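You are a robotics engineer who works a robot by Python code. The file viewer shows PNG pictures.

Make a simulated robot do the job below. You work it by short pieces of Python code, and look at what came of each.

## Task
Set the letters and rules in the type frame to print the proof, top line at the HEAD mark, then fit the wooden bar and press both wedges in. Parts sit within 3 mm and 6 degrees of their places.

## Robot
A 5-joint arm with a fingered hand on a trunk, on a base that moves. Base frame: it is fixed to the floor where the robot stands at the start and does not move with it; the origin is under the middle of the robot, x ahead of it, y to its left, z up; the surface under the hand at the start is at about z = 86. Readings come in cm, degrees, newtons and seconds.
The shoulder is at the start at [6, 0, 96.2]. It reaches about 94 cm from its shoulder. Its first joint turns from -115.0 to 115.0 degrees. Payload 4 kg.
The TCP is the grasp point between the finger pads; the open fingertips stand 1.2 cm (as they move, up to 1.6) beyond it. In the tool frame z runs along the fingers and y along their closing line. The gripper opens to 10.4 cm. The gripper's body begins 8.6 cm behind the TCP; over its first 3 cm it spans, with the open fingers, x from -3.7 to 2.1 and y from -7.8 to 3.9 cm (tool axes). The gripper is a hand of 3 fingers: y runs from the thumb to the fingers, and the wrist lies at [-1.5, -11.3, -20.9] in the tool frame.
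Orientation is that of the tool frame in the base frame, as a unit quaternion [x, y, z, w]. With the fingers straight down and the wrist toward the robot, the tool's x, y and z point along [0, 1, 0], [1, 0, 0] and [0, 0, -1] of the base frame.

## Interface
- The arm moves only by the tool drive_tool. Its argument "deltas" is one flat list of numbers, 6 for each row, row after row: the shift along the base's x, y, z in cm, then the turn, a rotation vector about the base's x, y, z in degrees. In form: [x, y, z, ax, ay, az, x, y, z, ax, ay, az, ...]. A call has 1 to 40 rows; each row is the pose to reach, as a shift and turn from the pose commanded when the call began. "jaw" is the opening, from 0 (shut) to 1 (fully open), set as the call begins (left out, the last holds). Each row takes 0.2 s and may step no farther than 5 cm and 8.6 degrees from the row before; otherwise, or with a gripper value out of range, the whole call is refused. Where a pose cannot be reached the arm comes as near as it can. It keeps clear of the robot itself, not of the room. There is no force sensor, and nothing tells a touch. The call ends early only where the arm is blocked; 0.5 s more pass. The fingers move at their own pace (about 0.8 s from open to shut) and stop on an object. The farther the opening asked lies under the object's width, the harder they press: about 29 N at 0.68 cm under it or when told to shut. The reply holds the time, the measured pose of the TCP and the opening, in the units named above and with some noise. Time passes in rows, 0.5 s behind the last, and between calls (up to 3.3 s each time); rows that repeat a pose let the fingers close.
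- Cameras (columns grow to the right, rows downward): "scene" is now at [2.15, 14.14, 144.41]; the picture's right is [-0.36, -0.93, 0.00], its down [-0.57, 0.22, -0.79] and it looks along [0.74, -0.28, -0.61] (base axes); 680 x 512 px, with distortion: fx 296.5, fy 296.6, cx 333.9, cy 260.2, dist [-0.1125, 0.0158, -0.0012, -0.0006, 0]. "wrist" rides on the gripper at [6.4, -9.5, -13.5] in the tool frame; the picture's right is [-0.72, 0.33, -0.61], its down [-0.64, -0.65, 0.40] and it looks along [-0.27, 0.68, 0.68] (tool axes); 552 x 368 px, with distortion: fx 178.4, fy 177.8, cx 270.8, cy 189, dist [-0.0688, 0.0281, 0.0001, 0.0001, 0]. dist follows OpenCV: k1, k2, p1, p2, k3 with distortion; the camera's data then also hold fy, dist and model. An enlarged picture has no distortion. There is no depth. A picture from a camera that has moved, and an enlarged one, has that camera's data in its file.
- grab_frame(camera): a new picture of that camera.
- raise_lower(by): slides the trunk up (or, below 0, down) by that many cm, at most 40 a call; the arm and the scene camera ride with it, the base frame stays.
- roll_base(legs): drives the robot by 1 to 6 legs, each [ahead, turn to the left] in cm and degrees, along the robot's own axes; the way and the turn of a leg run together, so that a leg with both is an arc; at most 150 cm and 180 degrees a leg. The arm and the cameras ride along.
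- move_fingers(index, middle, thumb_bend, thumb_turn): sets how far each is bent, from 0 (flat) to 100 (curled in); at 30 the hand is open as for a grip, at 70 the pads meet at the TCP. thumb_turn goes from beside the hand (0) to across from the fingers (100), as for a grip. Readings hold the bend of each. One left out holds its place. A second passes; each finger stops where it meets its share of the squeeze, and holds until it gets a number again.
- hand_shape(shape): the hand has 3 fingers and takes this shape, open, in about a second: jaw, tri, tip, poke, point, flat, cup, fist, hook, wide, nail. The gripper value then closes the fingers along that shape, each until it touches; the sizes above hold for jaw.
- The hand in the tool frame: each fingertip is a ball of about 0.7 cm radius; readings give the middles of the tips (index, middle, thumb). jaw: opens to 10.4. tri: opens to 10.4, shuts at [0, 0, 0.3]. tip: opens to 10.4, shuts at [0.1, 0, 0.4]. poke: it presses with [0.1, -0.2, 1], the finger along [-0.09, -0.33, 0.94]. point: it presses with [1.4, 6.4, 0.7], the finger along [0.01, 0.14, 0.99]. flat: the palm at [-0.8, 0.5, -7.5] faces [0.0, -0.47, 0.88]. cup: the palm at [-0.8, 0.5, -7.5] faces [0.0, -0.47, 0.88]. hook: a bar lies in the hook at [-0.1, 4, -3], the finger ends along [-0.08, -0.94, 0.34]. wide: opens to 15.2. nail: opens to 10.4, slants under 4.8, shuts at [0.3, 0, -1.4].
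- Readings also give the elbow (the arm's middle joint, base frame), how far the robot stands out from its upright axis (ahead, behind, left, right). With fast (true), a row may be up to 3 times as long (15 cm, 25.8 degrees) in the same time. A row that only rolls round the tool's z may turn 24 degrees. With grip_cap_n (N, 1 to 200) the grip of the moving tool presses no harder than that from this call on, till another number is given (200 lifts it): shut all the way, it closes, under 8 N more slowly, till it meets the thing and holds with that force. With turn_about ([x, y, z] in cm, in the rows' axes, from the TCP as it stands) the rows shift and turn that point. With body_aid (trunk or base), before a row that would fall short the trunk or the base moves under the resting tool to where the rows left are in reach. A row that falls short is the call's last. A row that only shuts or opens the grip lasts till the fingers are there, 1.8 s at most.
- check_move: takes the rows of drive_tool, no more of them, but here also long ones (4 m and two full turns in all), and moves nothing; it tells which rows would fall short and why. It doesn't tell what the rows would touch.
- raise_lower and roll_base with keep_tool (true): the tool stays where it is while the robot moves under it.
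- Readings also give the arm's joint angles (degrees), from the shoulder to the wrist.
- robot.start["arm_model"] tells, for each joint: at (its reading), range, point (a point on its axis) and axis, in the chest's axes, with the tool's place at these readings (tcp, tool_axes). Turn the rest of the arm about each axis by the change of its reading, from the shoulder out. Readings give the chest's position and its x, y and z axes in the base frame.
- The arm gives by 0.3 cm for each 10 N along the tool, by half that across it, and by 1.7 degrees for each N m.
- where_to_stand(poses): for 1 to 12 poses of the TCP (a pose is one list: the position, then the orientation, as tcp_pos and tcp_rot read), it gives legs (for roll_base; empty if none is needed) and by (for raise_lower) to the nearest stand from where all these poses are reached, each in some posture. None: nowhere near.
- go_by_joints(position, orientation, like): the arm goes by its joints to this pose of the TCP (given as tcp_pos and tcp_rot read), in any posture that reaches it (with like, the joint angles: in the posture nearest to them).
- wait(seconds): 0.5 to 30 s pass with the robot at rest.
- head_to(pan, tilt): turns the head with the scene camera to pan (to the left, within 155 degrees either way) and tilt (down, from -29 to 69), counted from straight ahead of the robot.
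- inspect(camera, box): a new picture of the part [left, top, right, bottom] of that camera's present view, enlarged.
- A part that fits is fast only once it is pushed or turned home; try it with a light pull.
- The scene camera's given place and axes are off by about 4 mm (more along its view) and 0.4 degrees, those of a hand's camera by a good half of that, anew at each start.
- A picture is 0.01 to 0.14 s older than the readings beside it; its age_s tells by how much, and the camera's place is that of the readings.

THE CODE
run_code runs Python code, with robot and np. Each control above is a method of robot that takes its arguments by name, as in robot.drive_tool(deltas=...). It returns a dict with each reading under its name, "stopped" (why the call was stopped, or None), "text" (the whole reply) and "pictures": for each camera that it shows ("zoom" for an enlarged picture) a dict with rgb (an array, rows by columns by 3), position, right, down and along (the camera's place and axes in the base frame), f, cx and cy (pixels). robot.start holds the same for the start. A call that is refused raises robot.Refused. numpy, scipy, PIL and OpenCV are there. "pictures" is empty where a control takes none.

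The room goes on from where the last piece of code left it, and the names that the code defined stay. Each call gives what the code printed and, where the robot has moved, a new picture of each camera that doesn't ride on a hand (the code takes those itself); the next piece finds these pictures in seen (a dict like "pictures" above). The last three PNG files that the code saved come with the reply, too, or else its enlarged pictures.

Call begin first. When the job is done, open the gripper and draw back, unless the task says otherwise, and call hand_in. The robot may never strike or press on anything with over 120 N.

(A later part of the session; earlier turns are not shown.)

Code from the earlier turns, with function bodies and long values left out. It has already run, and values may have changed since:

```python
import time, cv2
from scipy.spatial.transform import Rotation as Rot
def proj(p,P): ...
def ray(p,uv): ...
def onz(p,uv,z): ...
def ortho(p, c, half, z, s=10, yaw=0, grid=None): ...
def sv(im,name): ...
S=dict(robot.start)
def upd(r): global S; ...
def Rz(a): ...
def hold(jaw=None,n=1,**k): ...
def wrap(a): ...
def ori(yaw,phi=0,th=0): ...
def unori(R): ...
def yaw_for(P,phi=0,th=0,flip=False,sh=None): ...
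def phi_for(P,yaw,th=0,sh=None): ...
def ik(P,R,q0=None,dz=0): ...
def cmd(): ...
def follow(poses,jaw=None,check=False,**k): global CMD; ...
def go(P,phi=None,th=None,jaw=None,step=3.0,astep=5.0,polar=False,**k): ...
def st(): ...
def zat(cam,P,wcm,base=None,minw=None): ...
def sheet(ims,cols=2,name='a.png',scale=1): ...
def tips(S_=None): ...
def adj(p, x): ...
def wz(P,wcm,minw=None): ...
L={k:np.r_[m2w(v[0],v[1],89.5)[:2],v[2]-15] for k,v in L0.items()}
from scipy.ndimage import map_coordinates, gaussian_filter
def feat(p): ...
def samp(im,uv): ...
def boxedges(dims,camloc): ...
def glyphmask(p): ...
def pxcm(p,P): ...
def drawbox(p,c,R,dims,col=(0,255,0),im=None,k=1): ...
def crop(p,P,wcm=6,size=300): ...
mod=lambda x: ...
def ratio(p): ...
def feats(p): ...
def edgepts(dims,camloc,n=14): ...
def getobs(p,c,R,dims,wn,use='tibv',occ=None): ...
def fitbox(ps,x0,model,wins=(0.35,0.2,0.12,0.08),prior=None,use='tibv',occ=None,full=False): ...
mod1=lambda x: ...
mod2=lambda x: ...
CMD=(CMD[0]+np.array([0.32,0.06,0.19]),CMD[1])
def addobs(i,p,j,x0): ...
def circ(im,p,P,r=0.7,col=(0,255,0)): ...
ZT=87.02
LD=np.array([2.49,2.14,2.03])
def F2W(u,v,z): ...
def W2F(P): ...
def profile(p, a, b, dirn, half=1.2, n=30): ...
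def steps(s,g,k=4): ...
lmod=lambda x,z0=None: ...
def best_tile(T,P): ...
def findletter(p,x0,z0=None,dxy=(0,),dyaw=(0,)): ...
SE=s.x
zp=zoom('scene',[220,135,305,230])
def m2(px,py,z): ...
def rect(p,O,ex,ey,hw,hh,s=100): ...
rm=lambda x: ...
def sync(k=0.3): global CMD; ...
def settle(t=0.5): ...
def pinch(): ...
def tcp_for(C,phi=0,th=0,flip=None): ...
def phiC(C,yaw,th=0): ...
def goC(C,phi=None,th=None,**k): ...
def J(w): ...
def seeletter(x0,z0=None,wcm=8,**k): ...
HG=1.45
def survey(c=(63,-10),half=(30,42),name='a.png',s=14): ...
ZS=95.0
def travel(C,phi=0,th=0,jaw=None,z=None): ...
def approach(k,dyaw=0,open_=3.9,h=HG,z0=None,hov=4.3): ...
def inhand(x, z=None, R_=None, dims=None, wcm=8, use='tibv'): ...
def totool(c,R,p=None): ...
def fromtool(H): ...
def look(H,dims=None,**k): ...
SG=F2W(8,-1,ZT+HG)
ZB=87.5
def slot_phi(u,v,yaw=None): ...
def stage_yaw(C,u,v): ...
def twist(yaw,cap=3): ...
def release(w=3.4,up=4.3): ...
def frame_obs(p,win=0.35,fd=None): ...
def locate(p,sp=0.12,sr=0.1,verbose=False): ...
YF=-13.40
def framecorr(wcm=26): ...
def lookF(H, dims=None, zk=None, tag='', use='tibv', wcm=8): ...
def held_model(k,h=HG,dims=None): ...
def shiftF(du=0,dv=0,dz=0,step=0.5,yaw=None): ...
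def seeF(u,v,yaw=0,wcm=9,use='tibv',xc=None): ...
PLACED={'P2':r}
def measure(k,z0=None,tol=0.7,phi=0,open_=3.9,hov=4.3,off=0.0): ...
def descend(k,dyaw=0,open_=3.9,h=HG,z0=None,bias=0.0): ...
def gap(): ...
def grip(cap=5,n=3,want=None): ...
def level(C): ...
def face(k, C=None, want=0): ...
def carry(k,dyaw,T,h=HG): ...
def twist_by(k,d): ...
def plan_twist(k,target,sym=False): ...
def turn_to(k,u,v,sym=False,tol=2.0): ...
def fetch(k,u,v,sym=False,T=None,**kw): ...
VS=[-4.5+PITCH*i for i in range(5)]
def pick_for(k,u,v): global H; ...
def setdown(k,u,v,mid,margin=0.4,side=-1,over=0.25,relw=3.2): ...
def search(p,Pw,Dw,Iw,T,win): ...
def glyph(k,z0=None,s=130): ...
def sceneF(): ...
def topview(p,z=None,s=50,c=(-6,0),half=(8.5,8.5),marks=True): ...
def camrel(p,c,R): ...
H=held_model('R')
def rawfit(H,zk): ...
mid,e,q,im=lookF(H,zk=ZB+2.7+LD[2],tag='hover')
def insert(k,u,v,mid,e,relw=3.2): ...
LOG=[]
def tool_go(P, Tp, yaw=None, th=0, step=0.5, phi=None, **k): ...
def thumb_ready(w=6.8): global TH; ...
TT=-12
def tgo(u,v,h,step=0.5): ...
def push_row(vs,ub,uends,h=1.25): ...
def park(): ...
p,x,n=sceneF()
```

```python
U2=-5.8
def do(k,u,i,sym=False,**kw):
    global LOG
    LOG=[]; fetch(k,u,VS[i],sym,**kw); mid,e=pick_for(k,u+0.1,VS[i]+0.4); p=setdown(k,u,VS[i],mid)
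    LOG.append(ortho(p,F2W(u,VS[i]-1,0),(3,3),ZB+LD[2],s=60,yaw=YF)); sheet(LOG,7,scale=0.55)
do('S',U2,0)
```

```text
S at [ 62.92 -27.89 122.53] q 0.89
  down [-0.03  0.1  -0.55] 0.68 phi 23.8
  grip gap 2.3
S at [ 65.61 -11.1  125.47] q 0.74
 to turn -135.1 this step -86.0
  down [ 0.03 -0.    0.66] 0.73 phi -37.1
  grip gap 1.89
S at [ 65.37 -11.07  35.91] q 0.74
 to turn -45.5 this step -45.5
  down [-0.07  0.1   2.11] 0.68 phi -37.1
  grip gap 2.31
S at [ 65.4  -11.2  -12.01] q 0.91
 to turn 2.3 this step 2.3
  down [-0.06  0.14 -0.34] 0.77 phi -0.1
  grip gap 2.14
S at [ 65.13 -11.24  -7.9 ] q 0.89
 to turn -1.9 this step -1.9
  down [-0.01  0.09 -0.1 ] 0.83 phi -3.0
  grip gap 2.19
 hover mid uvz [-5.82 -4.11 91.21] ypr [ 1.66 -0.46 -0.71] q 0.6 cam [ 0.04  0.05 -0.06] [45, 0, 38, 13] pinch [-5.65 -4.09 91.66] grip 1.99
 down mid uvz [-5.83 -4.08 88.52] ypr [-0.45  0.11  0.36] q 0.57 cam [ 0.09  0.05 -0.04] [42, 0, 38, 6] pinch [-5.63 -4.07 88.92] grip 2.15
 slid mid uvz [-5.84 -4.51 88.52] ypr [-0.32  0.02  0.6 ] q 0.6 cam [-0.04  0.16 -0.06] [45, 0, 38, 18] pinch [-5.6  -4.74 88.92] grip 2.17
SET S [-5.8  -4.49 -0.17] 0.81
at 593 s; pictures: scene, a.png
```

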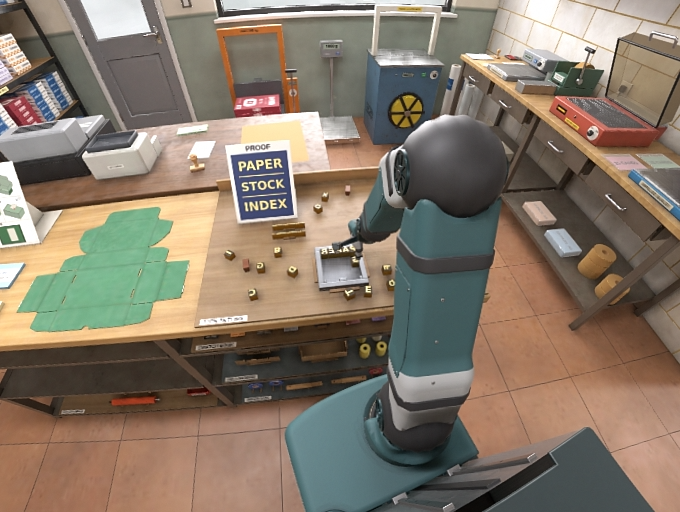

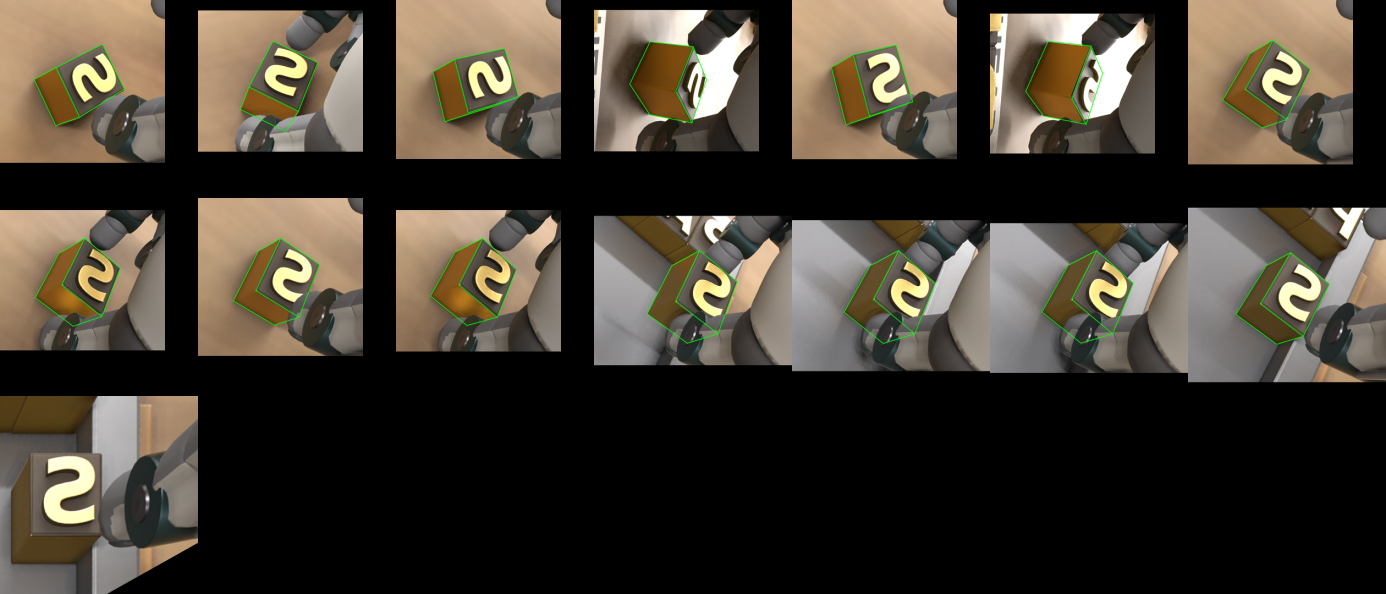

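```python
def twist_by(k,d):
    y0=unori(cmd()[1])[0]; twist(y0+d+np.sign(d)*min(0.7,0.1*abs(d))); L[k][2]=wrap(L[k][2]+d)
for k in ('T','E2','O','X','K','C','I','D','N'):
    x=L[k]; d,psi=face(k); o=[]
    for z in (ZT+HG,ZS):
        C=np.r_[x[:2],z]; f=phiC(C,x[2]+d); P,y=tcp_for(C,f); q,err,ok=ik(P,ori(y,f,0)); o.append((q[[1,3,5]],round(err,2),ok))
    print(k,d,round(psi,1),round(f,1),o)
LOG=[]; measure('T'); 
goC(F2W(-12,-7,95)); settle(); p=wz(F2W(-15,-4,88),16); xc,n,_=framecorr(); p=adj(p,xc); print(n)
for k in ('T','E2'):
    x,q=findletter(p,L[k]); print(k,W2F([*x[:2],0]),x[2]-YF,q)
sheet([p,topview(p,z=ZT+2.1,s=46,c=(-15,-4),half=(4,6))],2)
```

```text
T -90 19.7 -13.6 [(array([ 14.39, 151.4 , -24.88]), np.float64(0.0), False), (array([ -0.32, 150.59,  -9.36]), np.float64(0.0), False)]
E2 180 -3.8 2.5 [(array([ 14.47, 150.55, -22.1 ]), np.float64(0.0), False), (array([  0.11, 149.68,  -6.86]), np.float64(0.0), False)]
O 0 28.5 -22.2 [(array([55.68, 71.25, 10.74]), np.float64(0.0), True), (array([49.71, 70.89, 17.07]), np.float64(0.0), True)]
X 0 -22.6 17.2 [(array([67.57, 48.41, 23.72]), np.float64(0.0), True), (array([62.09, 48.11, 29.5 ]), np.float64(0.0), True)]
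K 180 -1.3 0.9 [(array([61.8 , 57.42, 23.77]), np.float64(0.0), True), (array([56.44, 56.56, 29.98]), np.float64(0.0), True)]
C 0 -22.9 16.9 [(array([ 26.93, 130.17, -17.28]), np.float64(0.0), True), (array([ 16.66, 129.96,  -6.8 ]), np.float64(0.0), True)]
I 0 20.1 -14.8 [(array([46.17, 88.76,  5.61]), np.float64(0.0), True), (array([39.63, 88.23, 12.68]), np.float64(0.0), True)]
D 0 34.3 -27.0 [(array([ 26.99, 130.88, -22.48]), np.float64(0.0), True), (array([ 16.56, 130.75, -11.93]), np.float64(0.0), True)]
N -90 -39.4 34.4 [(array([ 31.54, 131.54, -31.86]), np.float64(0.0), True), (array([ 20.38, 132.46, -21.63]), np.float64(0.0), True)]
SHORT/STOP 1.6423457529227157 t: 594.6
tcp_pos: [43.34, -6.28, 95.42]
tcp_rot: [0.773, 0.634, -0.003, 0.0]
grip_width: 3.72
shape: tip
bend: [55.0, 93.0, 56.0, 100.0]
fingertips: [[0.04, 2.63, 0.37], [-0.92, -0.46, -4.71], [-0.03, -2.88, 0.36]]
joint angles: [11.6, 2.4, 0.0, 146.7, 0.0, -5.8, -0.4]
elbow: [10.93, -0.77, 144.88]
out of reach, approached as far as the arm can: row 5 (row 5: joint 3 at its end (1 is at the shoulder); short by 1.6 cm and 0.0 degrees)
joints allow a turn about the tool's z of: [0.0, 0.0]
trunk travel left (down, up): [-62.5, 36.5]
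robot x, y, heading: [0.01, -0.3, 0.2]
stands out: [48.5, 28.6, 32.6, 32.6]
chest position: [0.11, 0.01, 111.03]
chest axes: [[1.0, 0.0, -0.0001], [0.0, 1.0, 0.0], [0.0001, 0.0, 1.0]]
head pan, tilt: [-21.0, 50.1]
Traceback (most recent call last):
  File "code32", line 7, in travel
    goC([C[0],C[1],z],phi,th,jaw=jaw,polar=True,step=3.5)
    ~~~^^^^^^^^^^^^^^^^^^^^^^^^^^^^^^^^^^^^^^^^^^^^^^^^^^
  File "code29", line 18, in goC
    return go(tcp_for(C,phi,th)[0],phi,th,**k)
  File "code7", line 72, in go
    return follow(path(P,phi,th,step,astep,polar),jaw,**k)
  File "code7", line 52, in follow
    print('SHORT/STOP',e,r['text']); CMD=None; raise RuntimeError('stopped')
                                               ^^^^^^^^^^^^^^^^^^^^^^^^^^^^^
RuntimeError: stopped
at 595 s; pictures: scene
```

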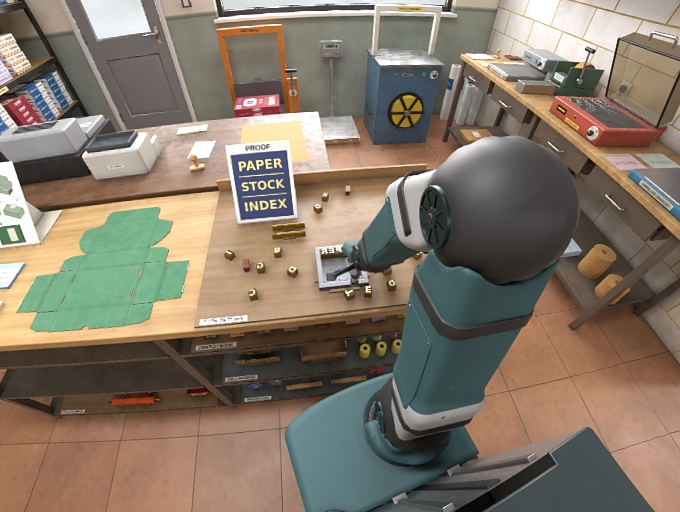

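```python
_follow=follow
def follow(poses,jaw=None,check=False,**k):
    q=np.array(S['joint angles'],float)
    for P,R in poses[len(poses)//2::max(1,len(poses)-1-len(poses)//2)]:
        q,err,ok=ik(P,R,q)
        if err>0.3 or not ok or q[3]<21: raise RuntimeError(f'reach {P} {q} {err}')
    return _follow(poses,jaw,check,**k)
def trunk(by):
    global CMD
    r=upd(robot.raise_lower(by=float(by),keep_tool=True)); CMD=None; settle(); st()
goC([47,-7,96],0,0); trunk(20)
for dz in (1,0,1,0): goC([47,-7+dz,96+dz]); sync(0.4)
LOG=[]; measure('T'); 
goC(F2W(-12,-7,95)); settle(); p=wz(F2W(-15,-4,88),16); xc,n,_=framecorr(); p=adj(p,xc); print(n)
for k in ('T','E2'):
    x,q=findletter(p,L[k]); print(k,W2F([*x[:2],0]),x[2]-YF,q)
sheet([p,topview(p,z=ZT+2.1,s=46,c=(-15,-4),half=(4,6))],2)
```

```text
tcp [47.06 -6.89 96.53] ypt [-12.02   0.27  -0.22] grip 3.72 q [11.7, 44.0, 0.0, 135.7, 0.0, -36.9, 0.4] chest [0.05, 0.01, 130.94] base [0.01, -0.3, 0.2]
T at [41.9  -5.42 98.39] q 0.71
[50, 0, 40, 38]
T [-16.75  -1.06   0.  ] 111.81425141221376 0.5833333333333334
E2 [-16.56  -6.3    0.  ] 169.71741630758046 0.9537037037037037
at 605 s; pictures: scene, a.png
```

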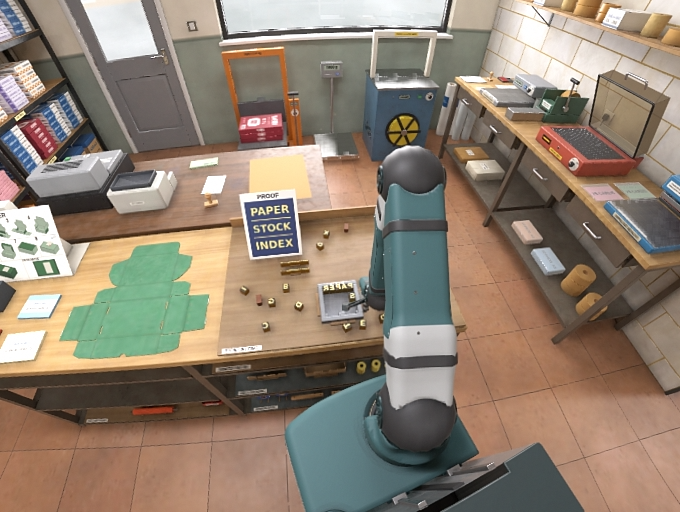

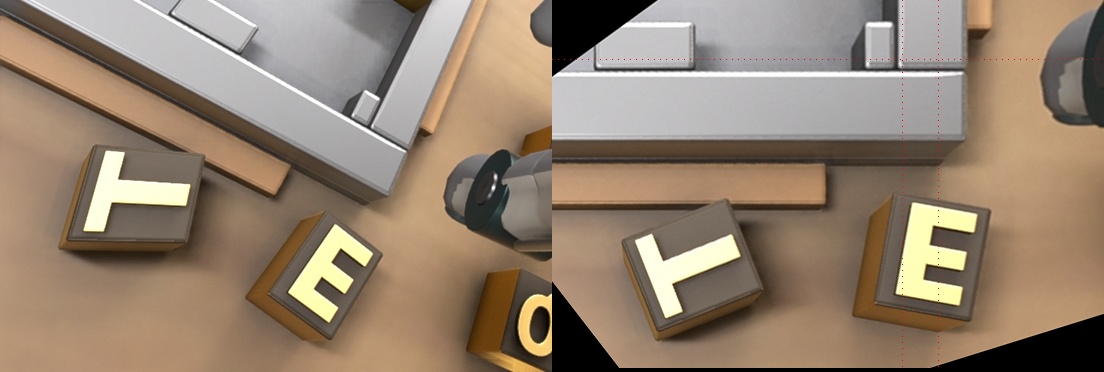

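```python
LOG=[]; measure('T',open_=3.0); print(gap()); descend('T',-90,open_=3.0,h=1.6,bias=-0.1); print([W2F(t) for t in tips()]); grip(5,want=2.2)
carry('T',-90,SG,h=1.6); release(3.6,3.0); measure('T',tol=0.9)
measure('E2',open_=0.3); x=L['E2']; yw=x[2]-180; C=np.r_[x[:2],ZT+1.45]; a=Rz(yw).apply([0,1,0]); b=Rz(yw).apply([1,0,0])
C0=C+a*2.4-b*0.05; goC(C0+[0,0,4],phiC(C0,yw)); goC(C0,step=0.8); LOG.append(cv2.resize(wz(C,10)['rgb'],(445,300))); print([W2F(t) for t in tips()])
C1=C+a*(1.8-2.7)-b*0.05; goC(C1,phiC(C1,yw),step=0.3); C2=C1+a*0.5; goC(C2,step=0.3); goC(C2+[0,0,4],step=1)
L['E2'][:2]=(C-a*2.7)[:2]; measure('E2',tol=0.9); print(W2F([*L['E2'][:2],0])); sheet(LOG,4,scale=0.7)
```

```text
T at [41.87 -5.36 98.48] q 0.71
3.27
  down [-0.05  0.18 -0.22] 0.56 phi -13.4
[array([-14.78,  -0.  ,  88.72]), array([-17.26,  -0.72,  93.86]), array([-18.89,  -1.69,  88.85])]
  grip gap 1.83
T at [ 65.81 -11.23  96.56] q 0.81
E2 at [ 40.87 -10.51 156.13] q 0.92
[array([-15.22,  -3.8 ,  88.51]), array([-16.63,  -5.07,  93.41]), array([-17.  ,  -3.68,  88.52])]
E2 at [ 39.94 -12.91 161.9 ] q 0.93
[-16.88  -8.74   0.  ]
at 637 s; pictures: scene, a.png
```

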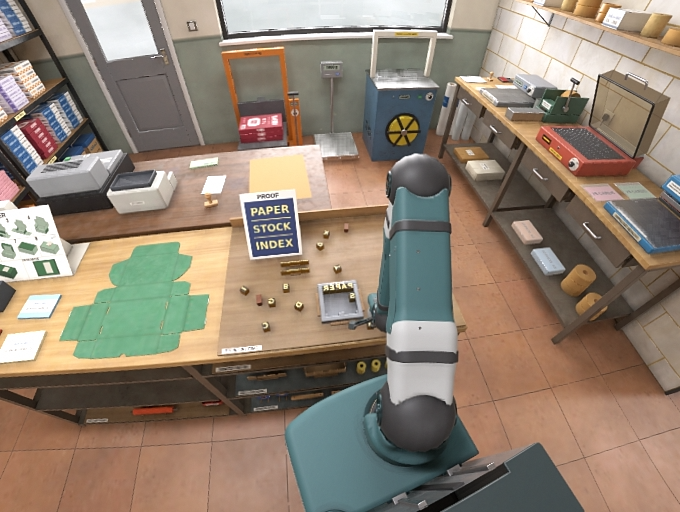

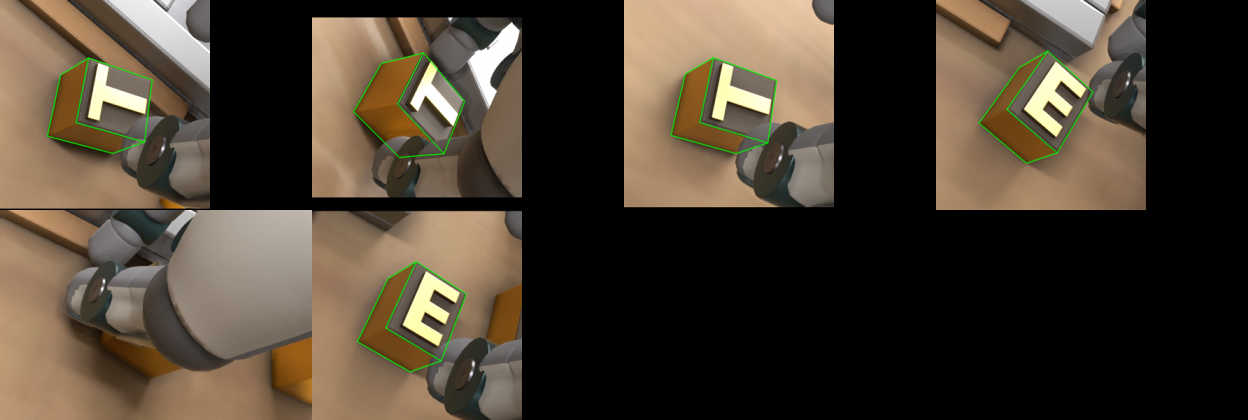

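```python
LOG=[]; d,psi=face('E2'); descend('E2',d,open_=3.5); grip(5,want=2.55); carry('E2',d,F2W(8,-16,ZT+HG)); release(3.6,3.0); measure('E2',tol=0.9)
goC(pinch()+[0,0,4]); trunk(-20)
c=pinch()
for dz in (1,0,1,0): goC(c+[0,dz,dz]); sync(0.4)
def finish(k,u,i,sym=False):
    measure(k); turn_to(k,u,VS[i],sym); mid,e=pick_for(k,u+0.1,VS[i]+0.4); p=setdown(k,u,VS[i],mid)
    LOG.append(ortho(p,F2W(u,VS[i]-1,0),(3,3),ZB+LD[2],s=60,yaw=YF)); sheet(LOG,7,scale=0.55)
finish('T',U2,1)
```

```text
down [ 0.06  0.06 -0.11] 0.72 phi -3.5
  grip gap 2.24
E2 at [ 62.46 -26.   159.53] q 0.89
tcp [ 62.53 -25.62  97.3 ] ypt [-25.73   0.     0.  ] grip 3.86 q [25.8, 54.2, 0.0, 95.7, 0.0, -6.9, 0.0] chest [0.16, -0.04, 130.35] base [0.01, -0.3, 0.2]
T at [ 65.8  -11.3   96.56] q 0.82
 to turn -108.9 this step -62.8
  down [-0.09  0.11 -0.07] 0.91 phi -13.6
  grip gap 1.9
T at [ 65.65 -11.27  36.97] q 0.72
 to turn -49.3 this step -49.3
  down [ 0.05 -0.02  0.2 ] 0.74 phi -37.1
  grip gap 2.28
T at [ 65.52 -11.37 -14.59] q 0.8
 to turn 2.1 this step 2.1
  down [-0.02  0.03 -0.39] 0.75 phi 1.6
  grip gap 2.25
T at [ 65.55 -11.54 -12.61] q 0.87
 to turn -0.0 this step -0.0
  down [-0.05  0.09 -0.09] 0.72 phi 0.1
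  grip gap 2.33
 hover mid uvz [-5.74 -2.   91.22] ypr [ 1.42  0.82 -0.82] q 0.48 cam [-0.    0.05 -0.06] [41, 0, 41, 10] pinch [-5.69 -1.88 91.68] grip 2.0
 down mid uvz [-5.82 -1.83 88.51] ypr [-0.62  0.27  0.27] q 0.47 cam [-0.03 -0.02 -0.1 ] [35, 0, 42, 6] pinch [-5.75 -1.77 88.92] grip 2.18
 slid mid uvz [-5.77 -2.3  88.52] ypr [-0.36  0.19  0.4 ] q 0.48 cam [-0.01  0.09  0.1 ] [36, 0, 41, 5] pinch [-5.73 -2.5  88.92] grip 2.15
SET T [-5.76 -2.29 -0.28] 0.68
at 717 s; pictures: scene, a.png
```

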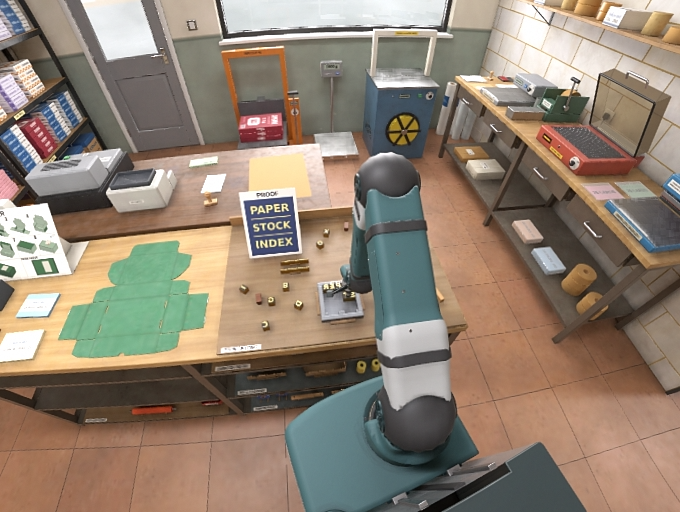

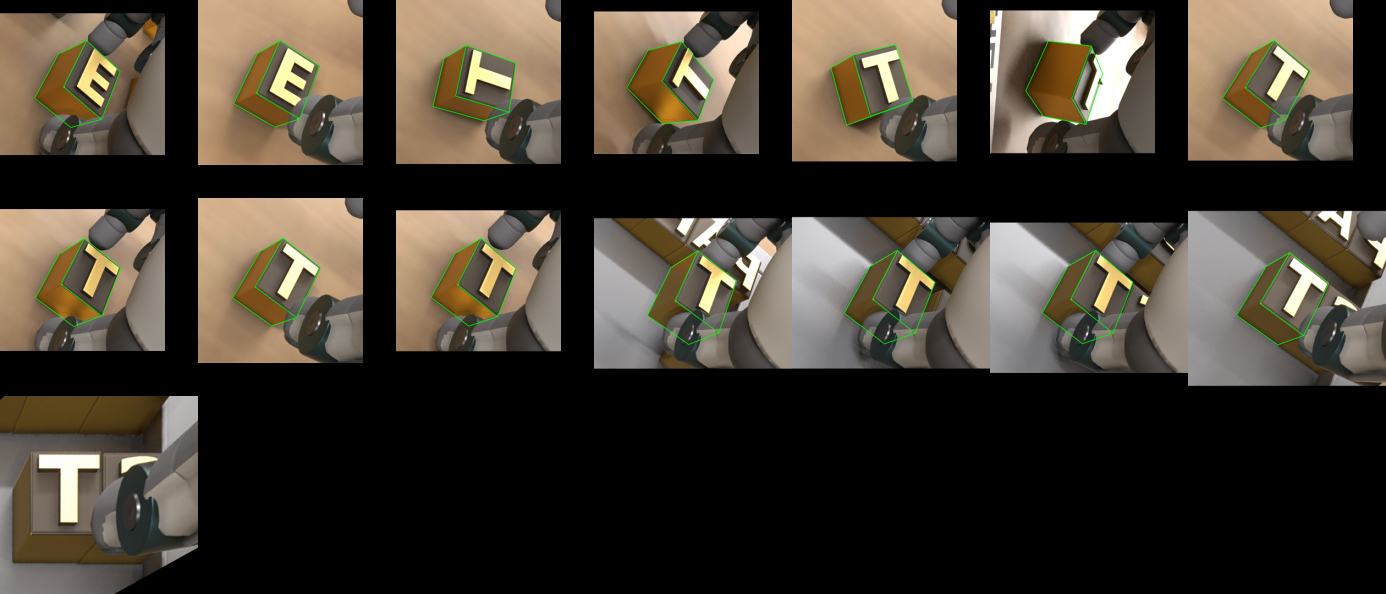

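```python
goC(F2W(-4,-3,100),0,0); goC(F2W(-2,-5,118),0,0); st()
r=upd(robot.raise_lower(by=float(111.15-S['chest position'][2]))); print(r['text']); CMD=None; settle()
c=pinch()
for dz in (1,0,1,0): goC(c+[0,dz,dz]); sync(0.4)
st()
```

```text
tcp [ 55.18 -12.85 118.36] ypt [-16.42  -0.05  -0.25] grip 3.23 q [16.3, 14.6, 0.0, 121.4, 0.0, 6.8, 0.1] chest [0.01, -0.0, 130.33] base [0.01, -0.3, 0.2]
t: 722.9
tcp_pos: [55.34, -12.69, 99.26]
tcp_rot: [0.8, 0.6, 0.001, 0.002]
grip_width: 3.23
shape: tip
bend: [57.0, 93.0, 58.0, 100.0]
fingertips: [[0.01, 2.3, 0.43], [-0.87, -0.4, -4.73], [-0.02, -2.38, 0.33]]
joint angles: [16.3, 14.7, 0.0, 121.4, 0.0, 6.7, 0.0]
elbow: [17.48, -3.46, 143.05]
trunk travel left (down, up): [-62.4, 36.6]
robot x, y, heading: [0.01, -0.3, 0.2]
stands out: [60.3, 28.6, 32.6, 32.6]
chest position: [-0.03, 0.08, 111.06]
chest axes: [[1.0, 0.0, -0.0001], [0.0, 1.0, 0.0], [0.0001, 0.0, 1.0]]
head pan, tilt: [-21.0, 50.1]
tcp [ 55.36 -12.72  99.21] ypt [-15.94  -0.05  -0.25] grip 3.23 q [16.1, 14.7, 0.0, 121.5, 0.0, 6.6, -0.2] chest [-0.06, 0.1, 111.06] base [0.01, -0.3, 0.2]
at 726 s; pictures: scene
```

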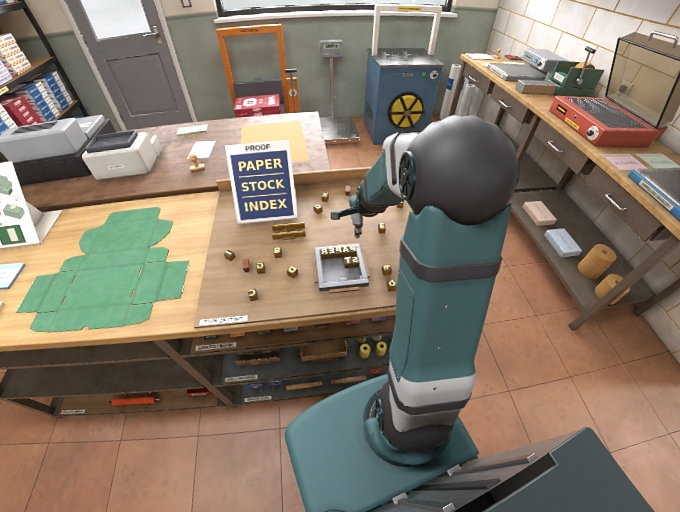

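```python
pz=adj(zp,SE)
b=onz(pz,[(533,452),(218,479)],ZT); bF=np.array([W2F(x) for x in b]); print(bF)
for uv,v in (((486,37),bF[0,1]),((140,59),bF[1,1]),((521,298),bF[0,1])):
    o=W2F(pz['position']); d=Rz(YF).inv().apply(ray(pz,uv)[0]); print(o+d*(v-o[1])/d[1])
print('rear',W2F(onz(pz,[(521,298)],ZT)[0]))
v0=ray(pz,[(486,37),(140,59)]); o=pz['position']
for zt_ in (105,110,112,115): q=onz(pz,[(486,37),(140,59)],zt_); print(zt_,W2F(q[0]),W2F(q[1]),np.linalg.norm(q[0]-q[1]))
HAND=np.array([[x,y,z] for x in (-3.7,2.4) for y,z in ((5.5,-3),(5.5,-7),(3.9,-11.6),(-7.8,-11.6),(-5,-5))]+[[6.4+a,-9.5+b_,-13.5+c_] for a in (-1.8,1.8) for b_ in (-1.8,1.8) for c_ in (-1.8,1.8)])
def handF(C,f,th=0):
    P,y=tcp_for(C,f,th); return np.array([W2F(p) for p in P+ori(y,f,th).apply(HAND)])
x=L['O']; C=np.r_[x[:2],ZT+HG]
for mis in (0,10,15):
    f=phiC(C,x[2]-mis); h=handF(C,f); print(mis,f,h[np.argsort(-h[:10,1])[:3]].round(1).tolist())
```

```text
[[17.73 11.69 87.02]
 [17.74 32.71 87.02]]
[ 26.48  11.69 111.9 ]
[ 30.45  32.71 109.84]
[33.27 11.69 88.24]
rear [34.93 11.74 87.02]
105 [ 39.73  12.11 105.  ] [ 39.76  35.12 105.  ] 23.012654854732187
110 [ 30.12  11.81 110.  ] [ 30.15  32.63 110.  ] 20.820946381574775
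112 [ 26.28  11.69 112.  ] [ 26.3   31.63 112.  ] 19.94426299231181
115 [ 20.51  11.51 115.  ] [ 20.54  30.14 115.  ] 18.62923790841736
0 -22.26221249368628 [[20.1, 12.1, 98.7], [22.4, 11.5, 94.4], [23.2, 10.3, 90.7]]
10 -13.62482432052557 [[22.1, 10.6, 99.6], [24.0, 10.2, 95.1], [24.3, 9.4, 91.2]]
15 -9.766465823441317 [[22.8, 9.7, 99.9], [24.6, 9.5, 95.3], [24.8, 8.8, 91.4]]
at 726 s; pictures: none, as the robot has not moved
```

```python
LOG=[]; measure('O'); descend('O',-10); grip(5,want=2.55); LOG.append(cv2.resize(zat('scene',pinch()+[0,0,6],30)['rgb'],(398,300)))
carry('O',-10,SG); twist_by('O',float(wrap(stage_yaw(SG,U2,VS[2])-L['O'][2]))); release(3.6,3.0)
x,q,im=seeletter(L['O'],dyaw=(0,-8,8)); L['O']=x
finish('O',U2,2,sym=True)
```

```text
O at [79.51 -9.03 20.36] q 0.76
  down [-0.09  0.12 -0.11] 0.76 phi -13.7
  grip gap 2.22
O at [ 65.71 -11.03 -20.09] q 0.94
 to turn 5.3 this step 5.3
  down [ 0.06  0.09 -0.02] 0.85 phi 5.7
  grip gap 2.31
O at [ 65.74 -10.93 -15.02] q 0.92
 to turn 0.4 this step 0.4
  down [-0.12 -0.18  0.09] 0.74 phi 2.2
  grip gap 2.28
 hover mid uvz [-5.93  0.13 91.22] ypr [-0.27  0.04  1.28] q 0.47 cam [ 0.04  0.12 -0.03] [33, 0, 43, 11] pinch [-5.72  0.29 91.65] grip 2.21
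 down mid uvz [-5.72  0.25 88.52] ypr [0.25 0.13 0.26] q 0.48 cam [ 0.06 -0.   -0.06] [26, 0, 43, 14] pinch [-5.6   0.46 88.92] grip 2.21
 slid mid uvz [-5.86 -0.1  88.52] ypr [-0.2   0.    0.53] q 0.49 cam [-0.06  0.12 -0.08] [28, 0, 44, 12] pinch [-5.68 -0.14 88.92] grip 2.21
SET O [-5.81 -0.1  -0.18] 0.63
at 772 s; pictures: scene, a.png
```

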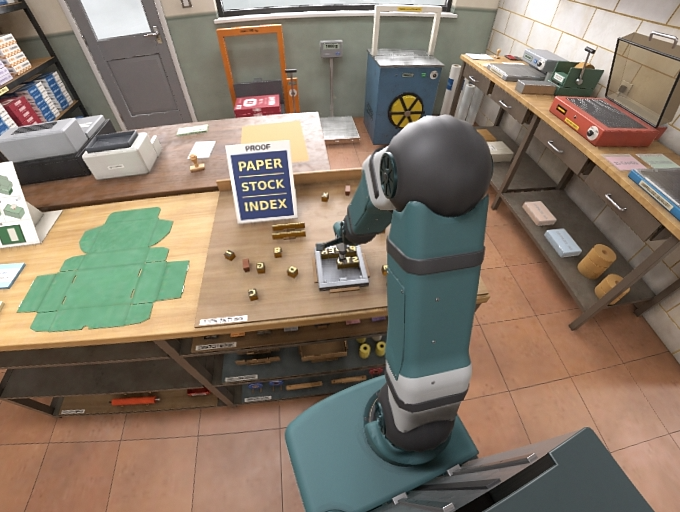

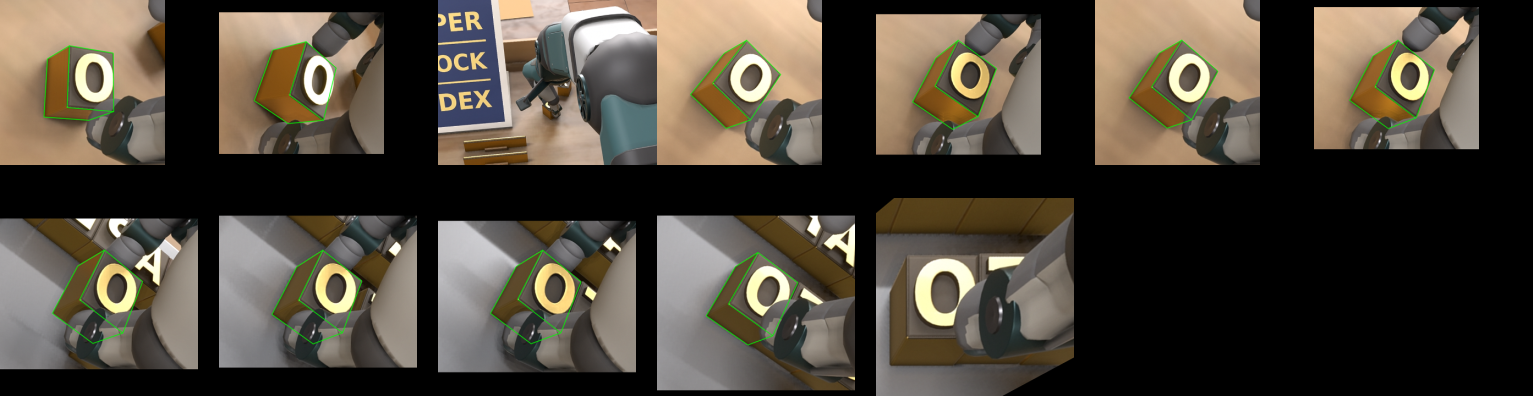

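```python
do('C',U2,3); import shutil; shutil.copy('a.png','b.png')
LOG=[]; fetch('K',U2,4.385); sheet(LOG,7,scale=0.55)
```

```text
C at [51.36 19.98 -1.37] q 0.84
  down [ 0.01 -0.01  0.18] 0.79 phi 17.2
  grip gap 2.13
C at [ 65.89 -11.24 -19.88] q 0.93
 to turn 2.4 this step 2.4
  down [-0.29  0.08 -0.09] 0.8 phi 5.5
  grip gap 2.32
C at [ 65.44 -11.   -17.46] q 0.92
 to turn 0.1 this step 0.1
  down [-0.1  -0.01  0.04] 0.89 phi 3.8
  grip gap 2.14
 hover mid uvz [-6.07  2.3  91.21] ypr [-0.18  0.32  0.49] q 0.47 cam [0.08 0.1  0.07] [24, 0, 17, 18] pinch [-5.74  2.44 91.64] grip 1.91
 down mid uvz [-5.68  2.54 88.52] ypr [0.72 0.21 0.51] q 0.47 cam [-0.   -0.04  0.01] [18, 0, 0, 21] pinch [-5.46  2.64 88.92] grip 1.91
 slid mid uvz [-5.89  2.02 88.52] ypr [ 0.48 -0.95  0.76] q 0.53 cam [ 0.13  0.54 -0.12] [20, 0, 33, 19] pinch [-5.58  1.95 88.92] grip 1.91
SET C [-5.69  2.03 -0.12] 0.63
K at [ 71.51 -38.07 146.98] q 0.96
  down [-0.02  0.03  0.01] 0.77 phi 1.2
  grip gap 2.2
K at [  65.58  -11.08 -149.18] q 0.7
 to turn 129.0 this step 86.0
  down [ 0.02 -0.11  0.08] 0.88 phi 38.8
  grip gap 1.98
K at [ 65.33 -11.06 -62.33] q 0.76
 to turn 42.1 this step 42.1
  down [-0.15 -0.02  0.09] 0.8 phi 38.8
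  grip gap 2.3
K at [ 65.37 -11.21 -16.93] q 0.8
 to turn -3.4 this step -3.4
  down [-0.25  0.05 -0.68] 0.64 phi 3.4
  grip gap 2.31
K at [ 65.24 -11.2  -19.32] q 0.86
 to turn -1.0 this step -1.0
at 889 s; pictures: scene, b.png, a.png
```

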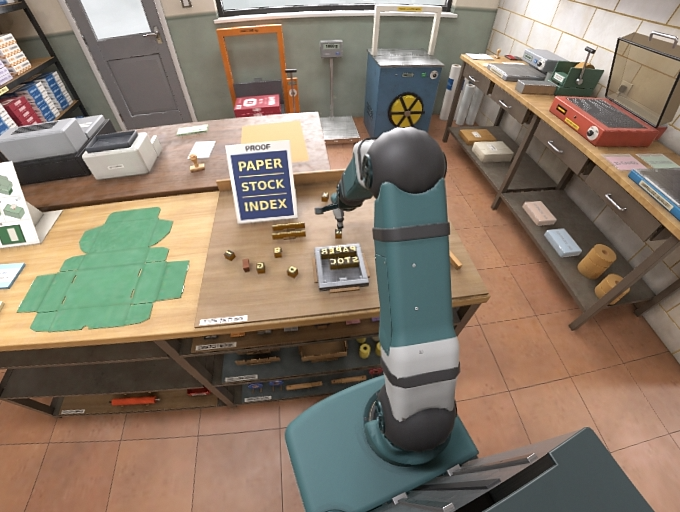

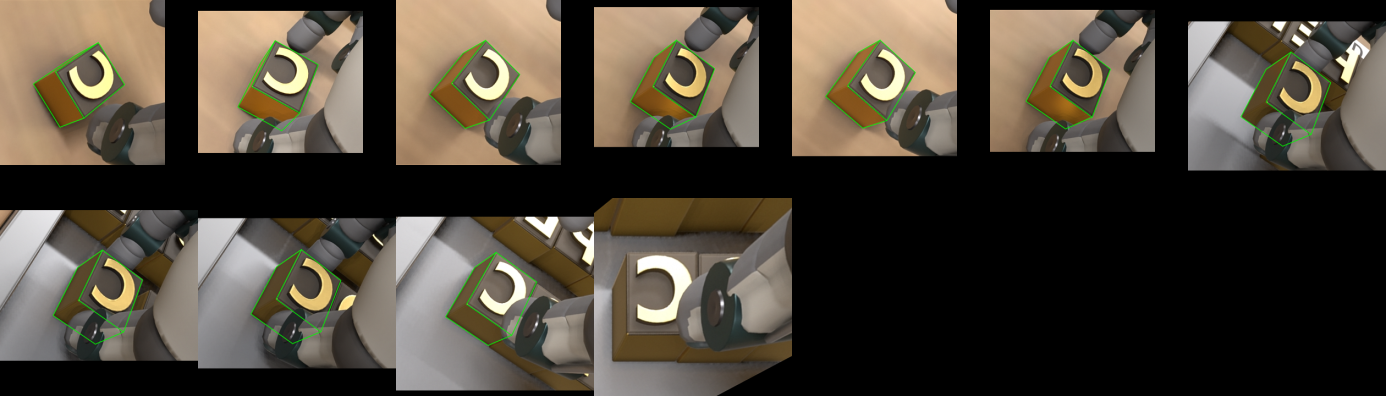

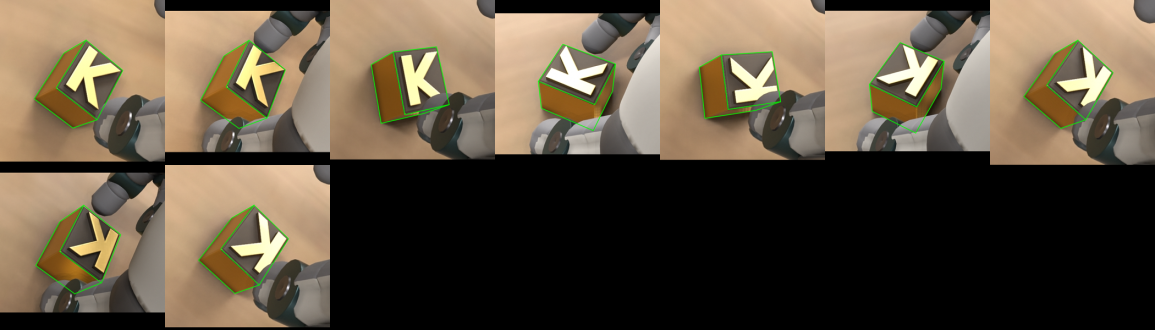

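```python
_fo=frame_obs
def frame_obs(p,win=0.35,fd=None):
    A,e,nr,sc,K=_fo(p,win,fd); m=~((K==2)&(W2F(p['position'])[1]>7.0)); return A[m],e[m],nr[m],sc[m],K[m]
p,x,n=sceneF(); sv(topview(p,s=60,c=(-4,0),half=(5,7.5)),'b.png')
LOG=[]; mid,e=pick_for('K',U2+0.15,4.385); insert('K',U2+0.05,4.385,mid,e); sheet(LOG,7,scale=0.6)
```

```text
down [ 0.02 -0.1   0.1 ] 0.73 phi 5.0
  grip gap 2.27
 hover mid uvz [-5.83  4.49 91.21] ypr [-0.   -0.33 -0.13] q 0.48 cam [-0.03  0.07 -0.01] [17, 0, 0, 26] pinch [-5.61  4.42 91.64] grip 2.01
 h2.35 mid uvz [-5.76  4.31 90.86] ypr [-0.13 -0.19 -0.14] q 0.47 cam [ 0.05 -0.01 -0.01] [17, 0, 0, 25] pinch [-5.53  4.31 91.3 ] grip 2.01
 h1.5 mid uvz [-5.82  4.34 90.01] ypr [-0.38  0.02 -0.01] q 0.47 cam [ 0.06  0.13 -0.03] [13, 0, 0, 26] pinch [-5.53  4.37 90.45] grip 2.06
 h0.7 mid uvz [-5.79  4.34 89.21] ypr [-0.02 -0.05 -0.04] q 0.49 cam [-0.01  0.04 -0.01] [13, 0, 0, 26] pinch [-5.53  4.37 89.65] grip 2.06
 down mid uvz [-5.69  4.22 88.52] ypr [ 0.02 -0.23 -0.88] q 0.56 cam [-0.02  0.05 -0.  ] [13, 0, 0, 27] pinch [-5.53  4.37 88.92] grip 2.07
SET K [-5.68  4.3  -0.14] 0.46
at 906 s; pictures: scene, b.png, a.png
```

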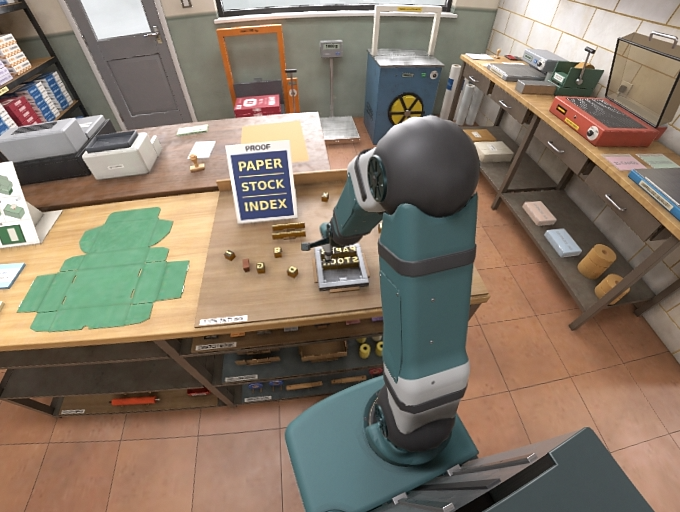

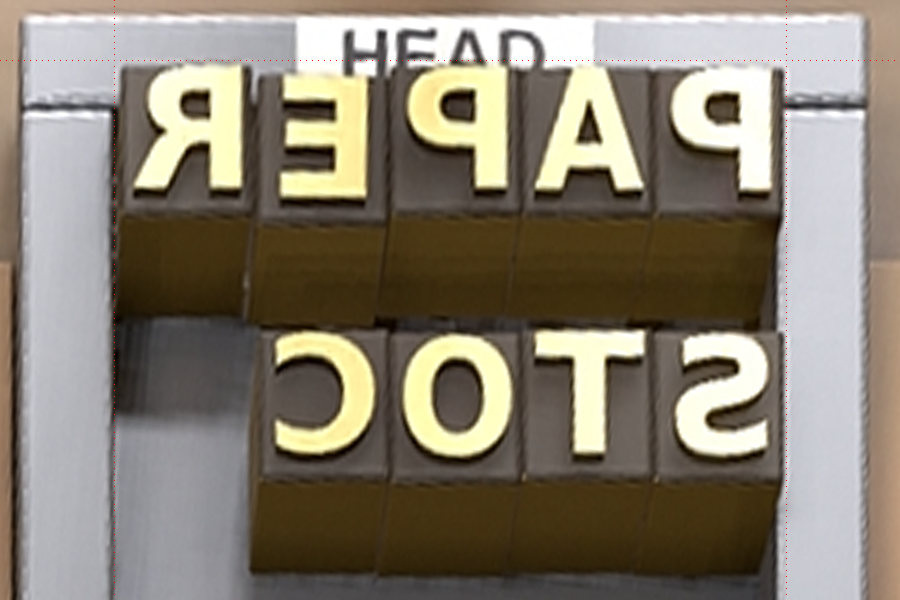

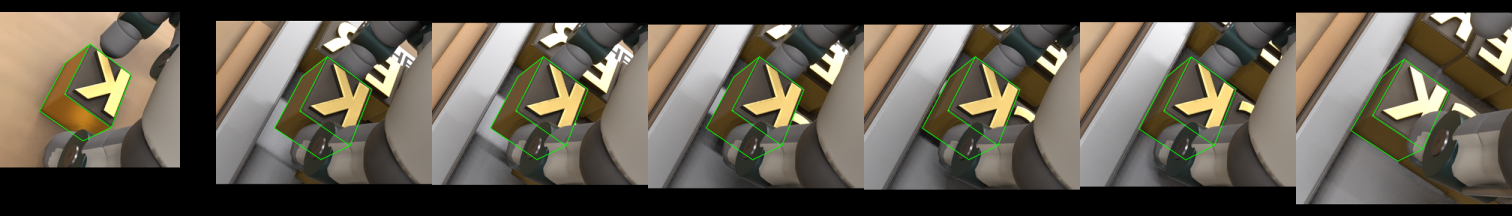

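```python
goC(pinch()+[0,0,2]); thumb_ready()
push_row([4.33,2.06,-0.1,-2.3,-4.5],-8.2,[-6.9]); park()
p,x,n=sceneF(); sv(topview(p,s=60,c=(-4,0),half=(5,7.5)),'a.png')
def faces(p,us,vs):
    o=[]
    for v in vs:
        s=np.arange(-0.6,0.6,0.01); P=np.array([[F2W(us+a,v+b,ZB+LD[2]) for a in s] for b in np.linspace(-.8,.8,9)])
        g=np.gradient(gaussian_filter(samp(feats(p),proj(p,P))[...,0].mean(0),3)); o.append(round(float(us+s[g.argmax()]),2))
    return o
print(faces(p,-6.25,[4.33,2.06,-0.1,-2.3,-4.5]),faces(p,-2.55,[4.33,2.06,-0.1,-2.3,-4.5]))
```

```text
thumb [ 0.   -4.15  0.32]
[-5.83, -5.78, -5.73, -6.15, -5.72] [-2.05, -2.22, -2.77, -2.08, -2.52]
at 931 s; pictures: scene, a.png
```

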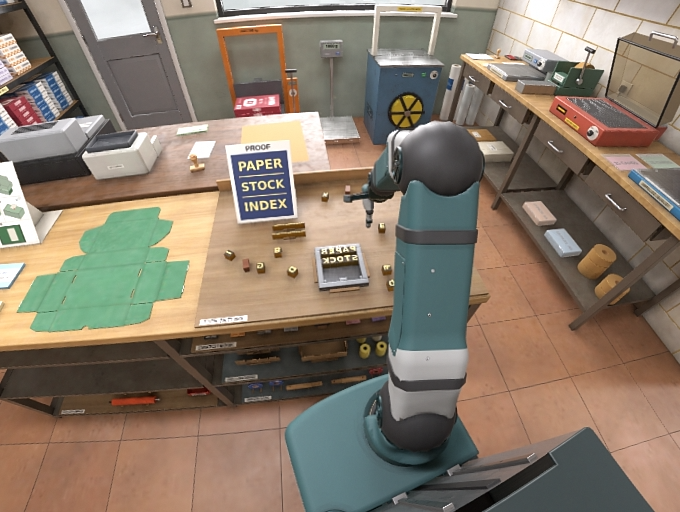

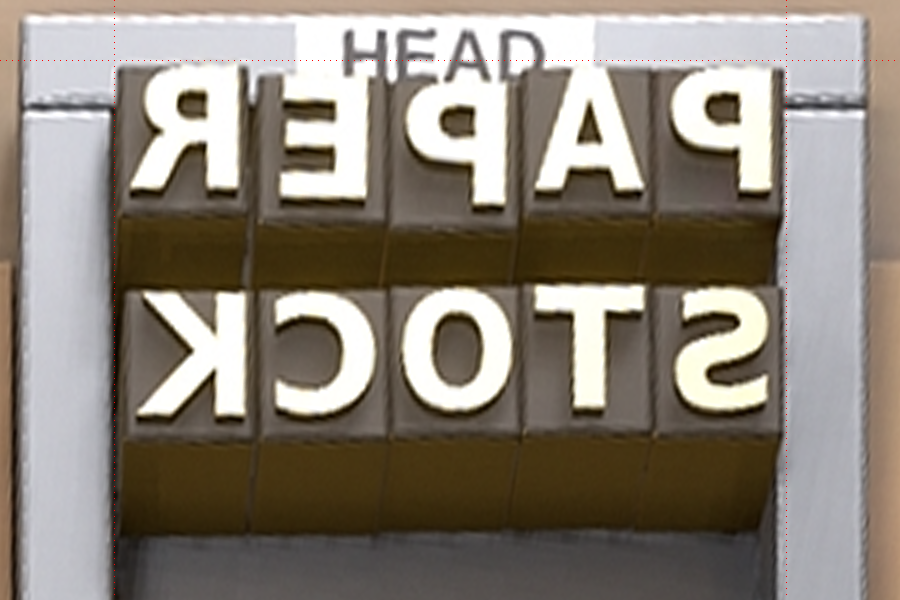

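```python
TT=-18
RD=np.array([0.52,10.88,1.98])
rmod=lambda x:(np.array([x[0],x[1],ZT+RD[2]]),Rz(x[2]),RD)
def see_rule(x0):
    p=wz([x0[0],x0[1],ZT+1],20); x,q=fitbox([p],x0,rmod,wins=(0.4,0.25,0.15,0.08),use='ibv'); return x,q,drawbox(p,*rmod(x))
RL=[np.array([70.40,4.19,YF]),np.array([74.27,3.26,YF])]
def grab_rule(i):
    global H,HR
    x=RL[i]; C=np.r_[x[:2],ZT+HR]; res=[]
    travel(C-Rz(YF).apply([2,1,0]),0,0,jaw=J(1.9)); settle(); sync(); x1,q,im=see_rule(x); print(x1,q); res.append(x1); LOG.append(im)
    f=phiC(C,x[2],THR); goC(C+[0,0,3.5],f,THR); settle(); sync(); x2,q2,im=see_rule(x1); print(x2,q2); res.append(x2); LOG.append(im)
    if max(q,q2)<0.4 or np.linalg.norm(x1[:2]-x[:2])>0.6: raise RuntimeError('rule?')
    x=np.mean(res,0); RL[i]=x; C=np.r_[x[:2],ZT+HR]; f=phiC(C,x[2],THR); goC(C+[0,0,1.2],f,THR,step=1); goC(C,f,THR,step=0.6)
    x3,q,im=see_rule(x); print('down',x3-x,q,[W2F(t) for t in tips()]); LOG.append(im)
    if q<0.25 or np.linalg.norm(x3[:2]-x[:2])>0.4: raise RuntimeError('rule moved')
HR=1.62; THR=-2
LOG=[]; grab_rule(0); sheet(LOG,3)
```

```text
[ 70.58   4.25 -13.36] 0.7211538461538461
[ 70.64   4.23 -15.82] 0.40384615384615385
down [-0.04 -0.02  1.31] 0.46153846153846156 [array([10.51, 15.03, 88.57]), array([ 8.41, 13.03, 93.28]), array([ 7.2 , 15.01, 88.55])]
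at 937 s; pictures: scene, a.png
```

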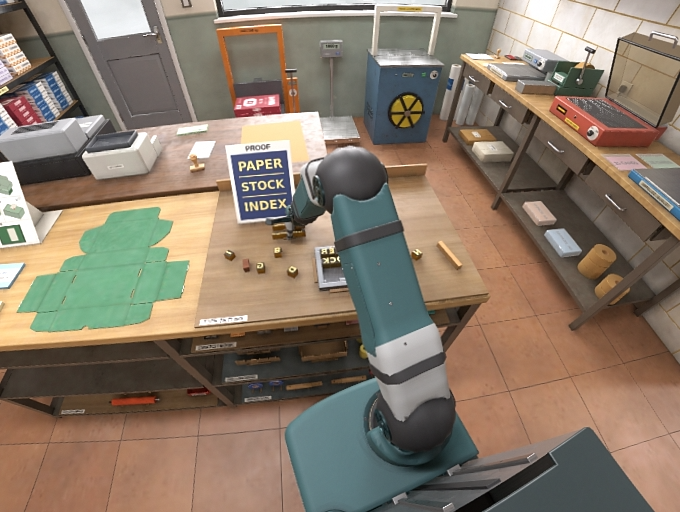

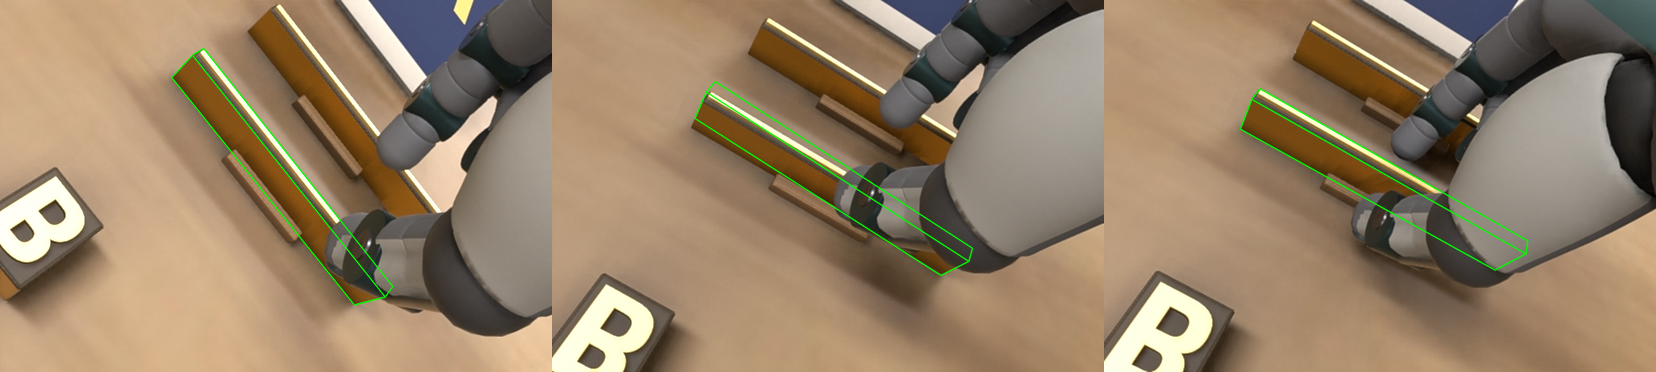

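```python
def lookR(H,zk,dims=None,tag='',frame=True,use='ibv',scene=True,zsd=0.05):
    dims=RD if dims is None else dims
    c0,Rb=fromtool(H); c0=np.r_[c0[:2],zk]
    p=wz(c0+Rb.apply([0,1.5,-1]),14); ps=[p]
    if frame: xc,n,_=framecorr(); ps=[adj(p,xc)]
    if scene:
        ps_=adj(zat('scene',c0,20),SE); ps.append(adj(ps_,sceneF()[1]))
    m=lambda y:(c0+y[:3],Rot.from_rotvec(np.radians(y[3:6]))*Rb,dims)
    y,q=fitbox(ps,np.zeros(6),m,wins=(0.3,0.2,0.12,0.08),prior=lambda y:np.r_[y[:2]/0.2,y[2]/zsd,y[3:]/3],use=use)
    c,R,_=m(y); e=(Rz(-YF)*R).as_euler('ZYX',degrees=True); mid=W2F(c+R.apply([0,0,-dims[2]/2]))
    print(f' {tag} mid',mid,'ypr',e,'q',round(q,2),'pinch',W2F(pinch()),'gap',round(gap(),2))
    ims=[drawbox(ps[0],c,R,dims)]+([drawbox(crop(ps[1],c-[0,0,1],14,372),c,R,dims)] if scene else [])
    return mid,e,q,np.hstack(ims),totool(c,R)
grip(5,4); P,Rt=cmd(); C=pinch(); H=(Rt.inv().apply(np.r_[C[:2],ZT+RD[2]]-P),Rt.inv()*Rz(YF))
LOG=[]; mid,e,q,im,_=lookR(H,ZT+RD[2],frame=False); LOG.append(im)
goC(C+[0,0,2.0],step=0.5); mid,e,q,im,_=lookR(H,ZT+2+RD[2],frame=False); LOG.append(im); sheet(LOG,1)
```

```text
grip gap 0.13
  mid [ 8.73 14.93 88.41] ypr [ 3.18 -0.83  2.32] q 0.57 pinch [ 8.99 15.06 88.64] gap 0.13
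  mid [ 8.9  14.89 89.72] ypr [ 4.07 18.76  0.8 ] q 0.5 pinch [ 8.99 15.06 90.64] gap 0.13
at 940 s; pictures: scene, a.png
```

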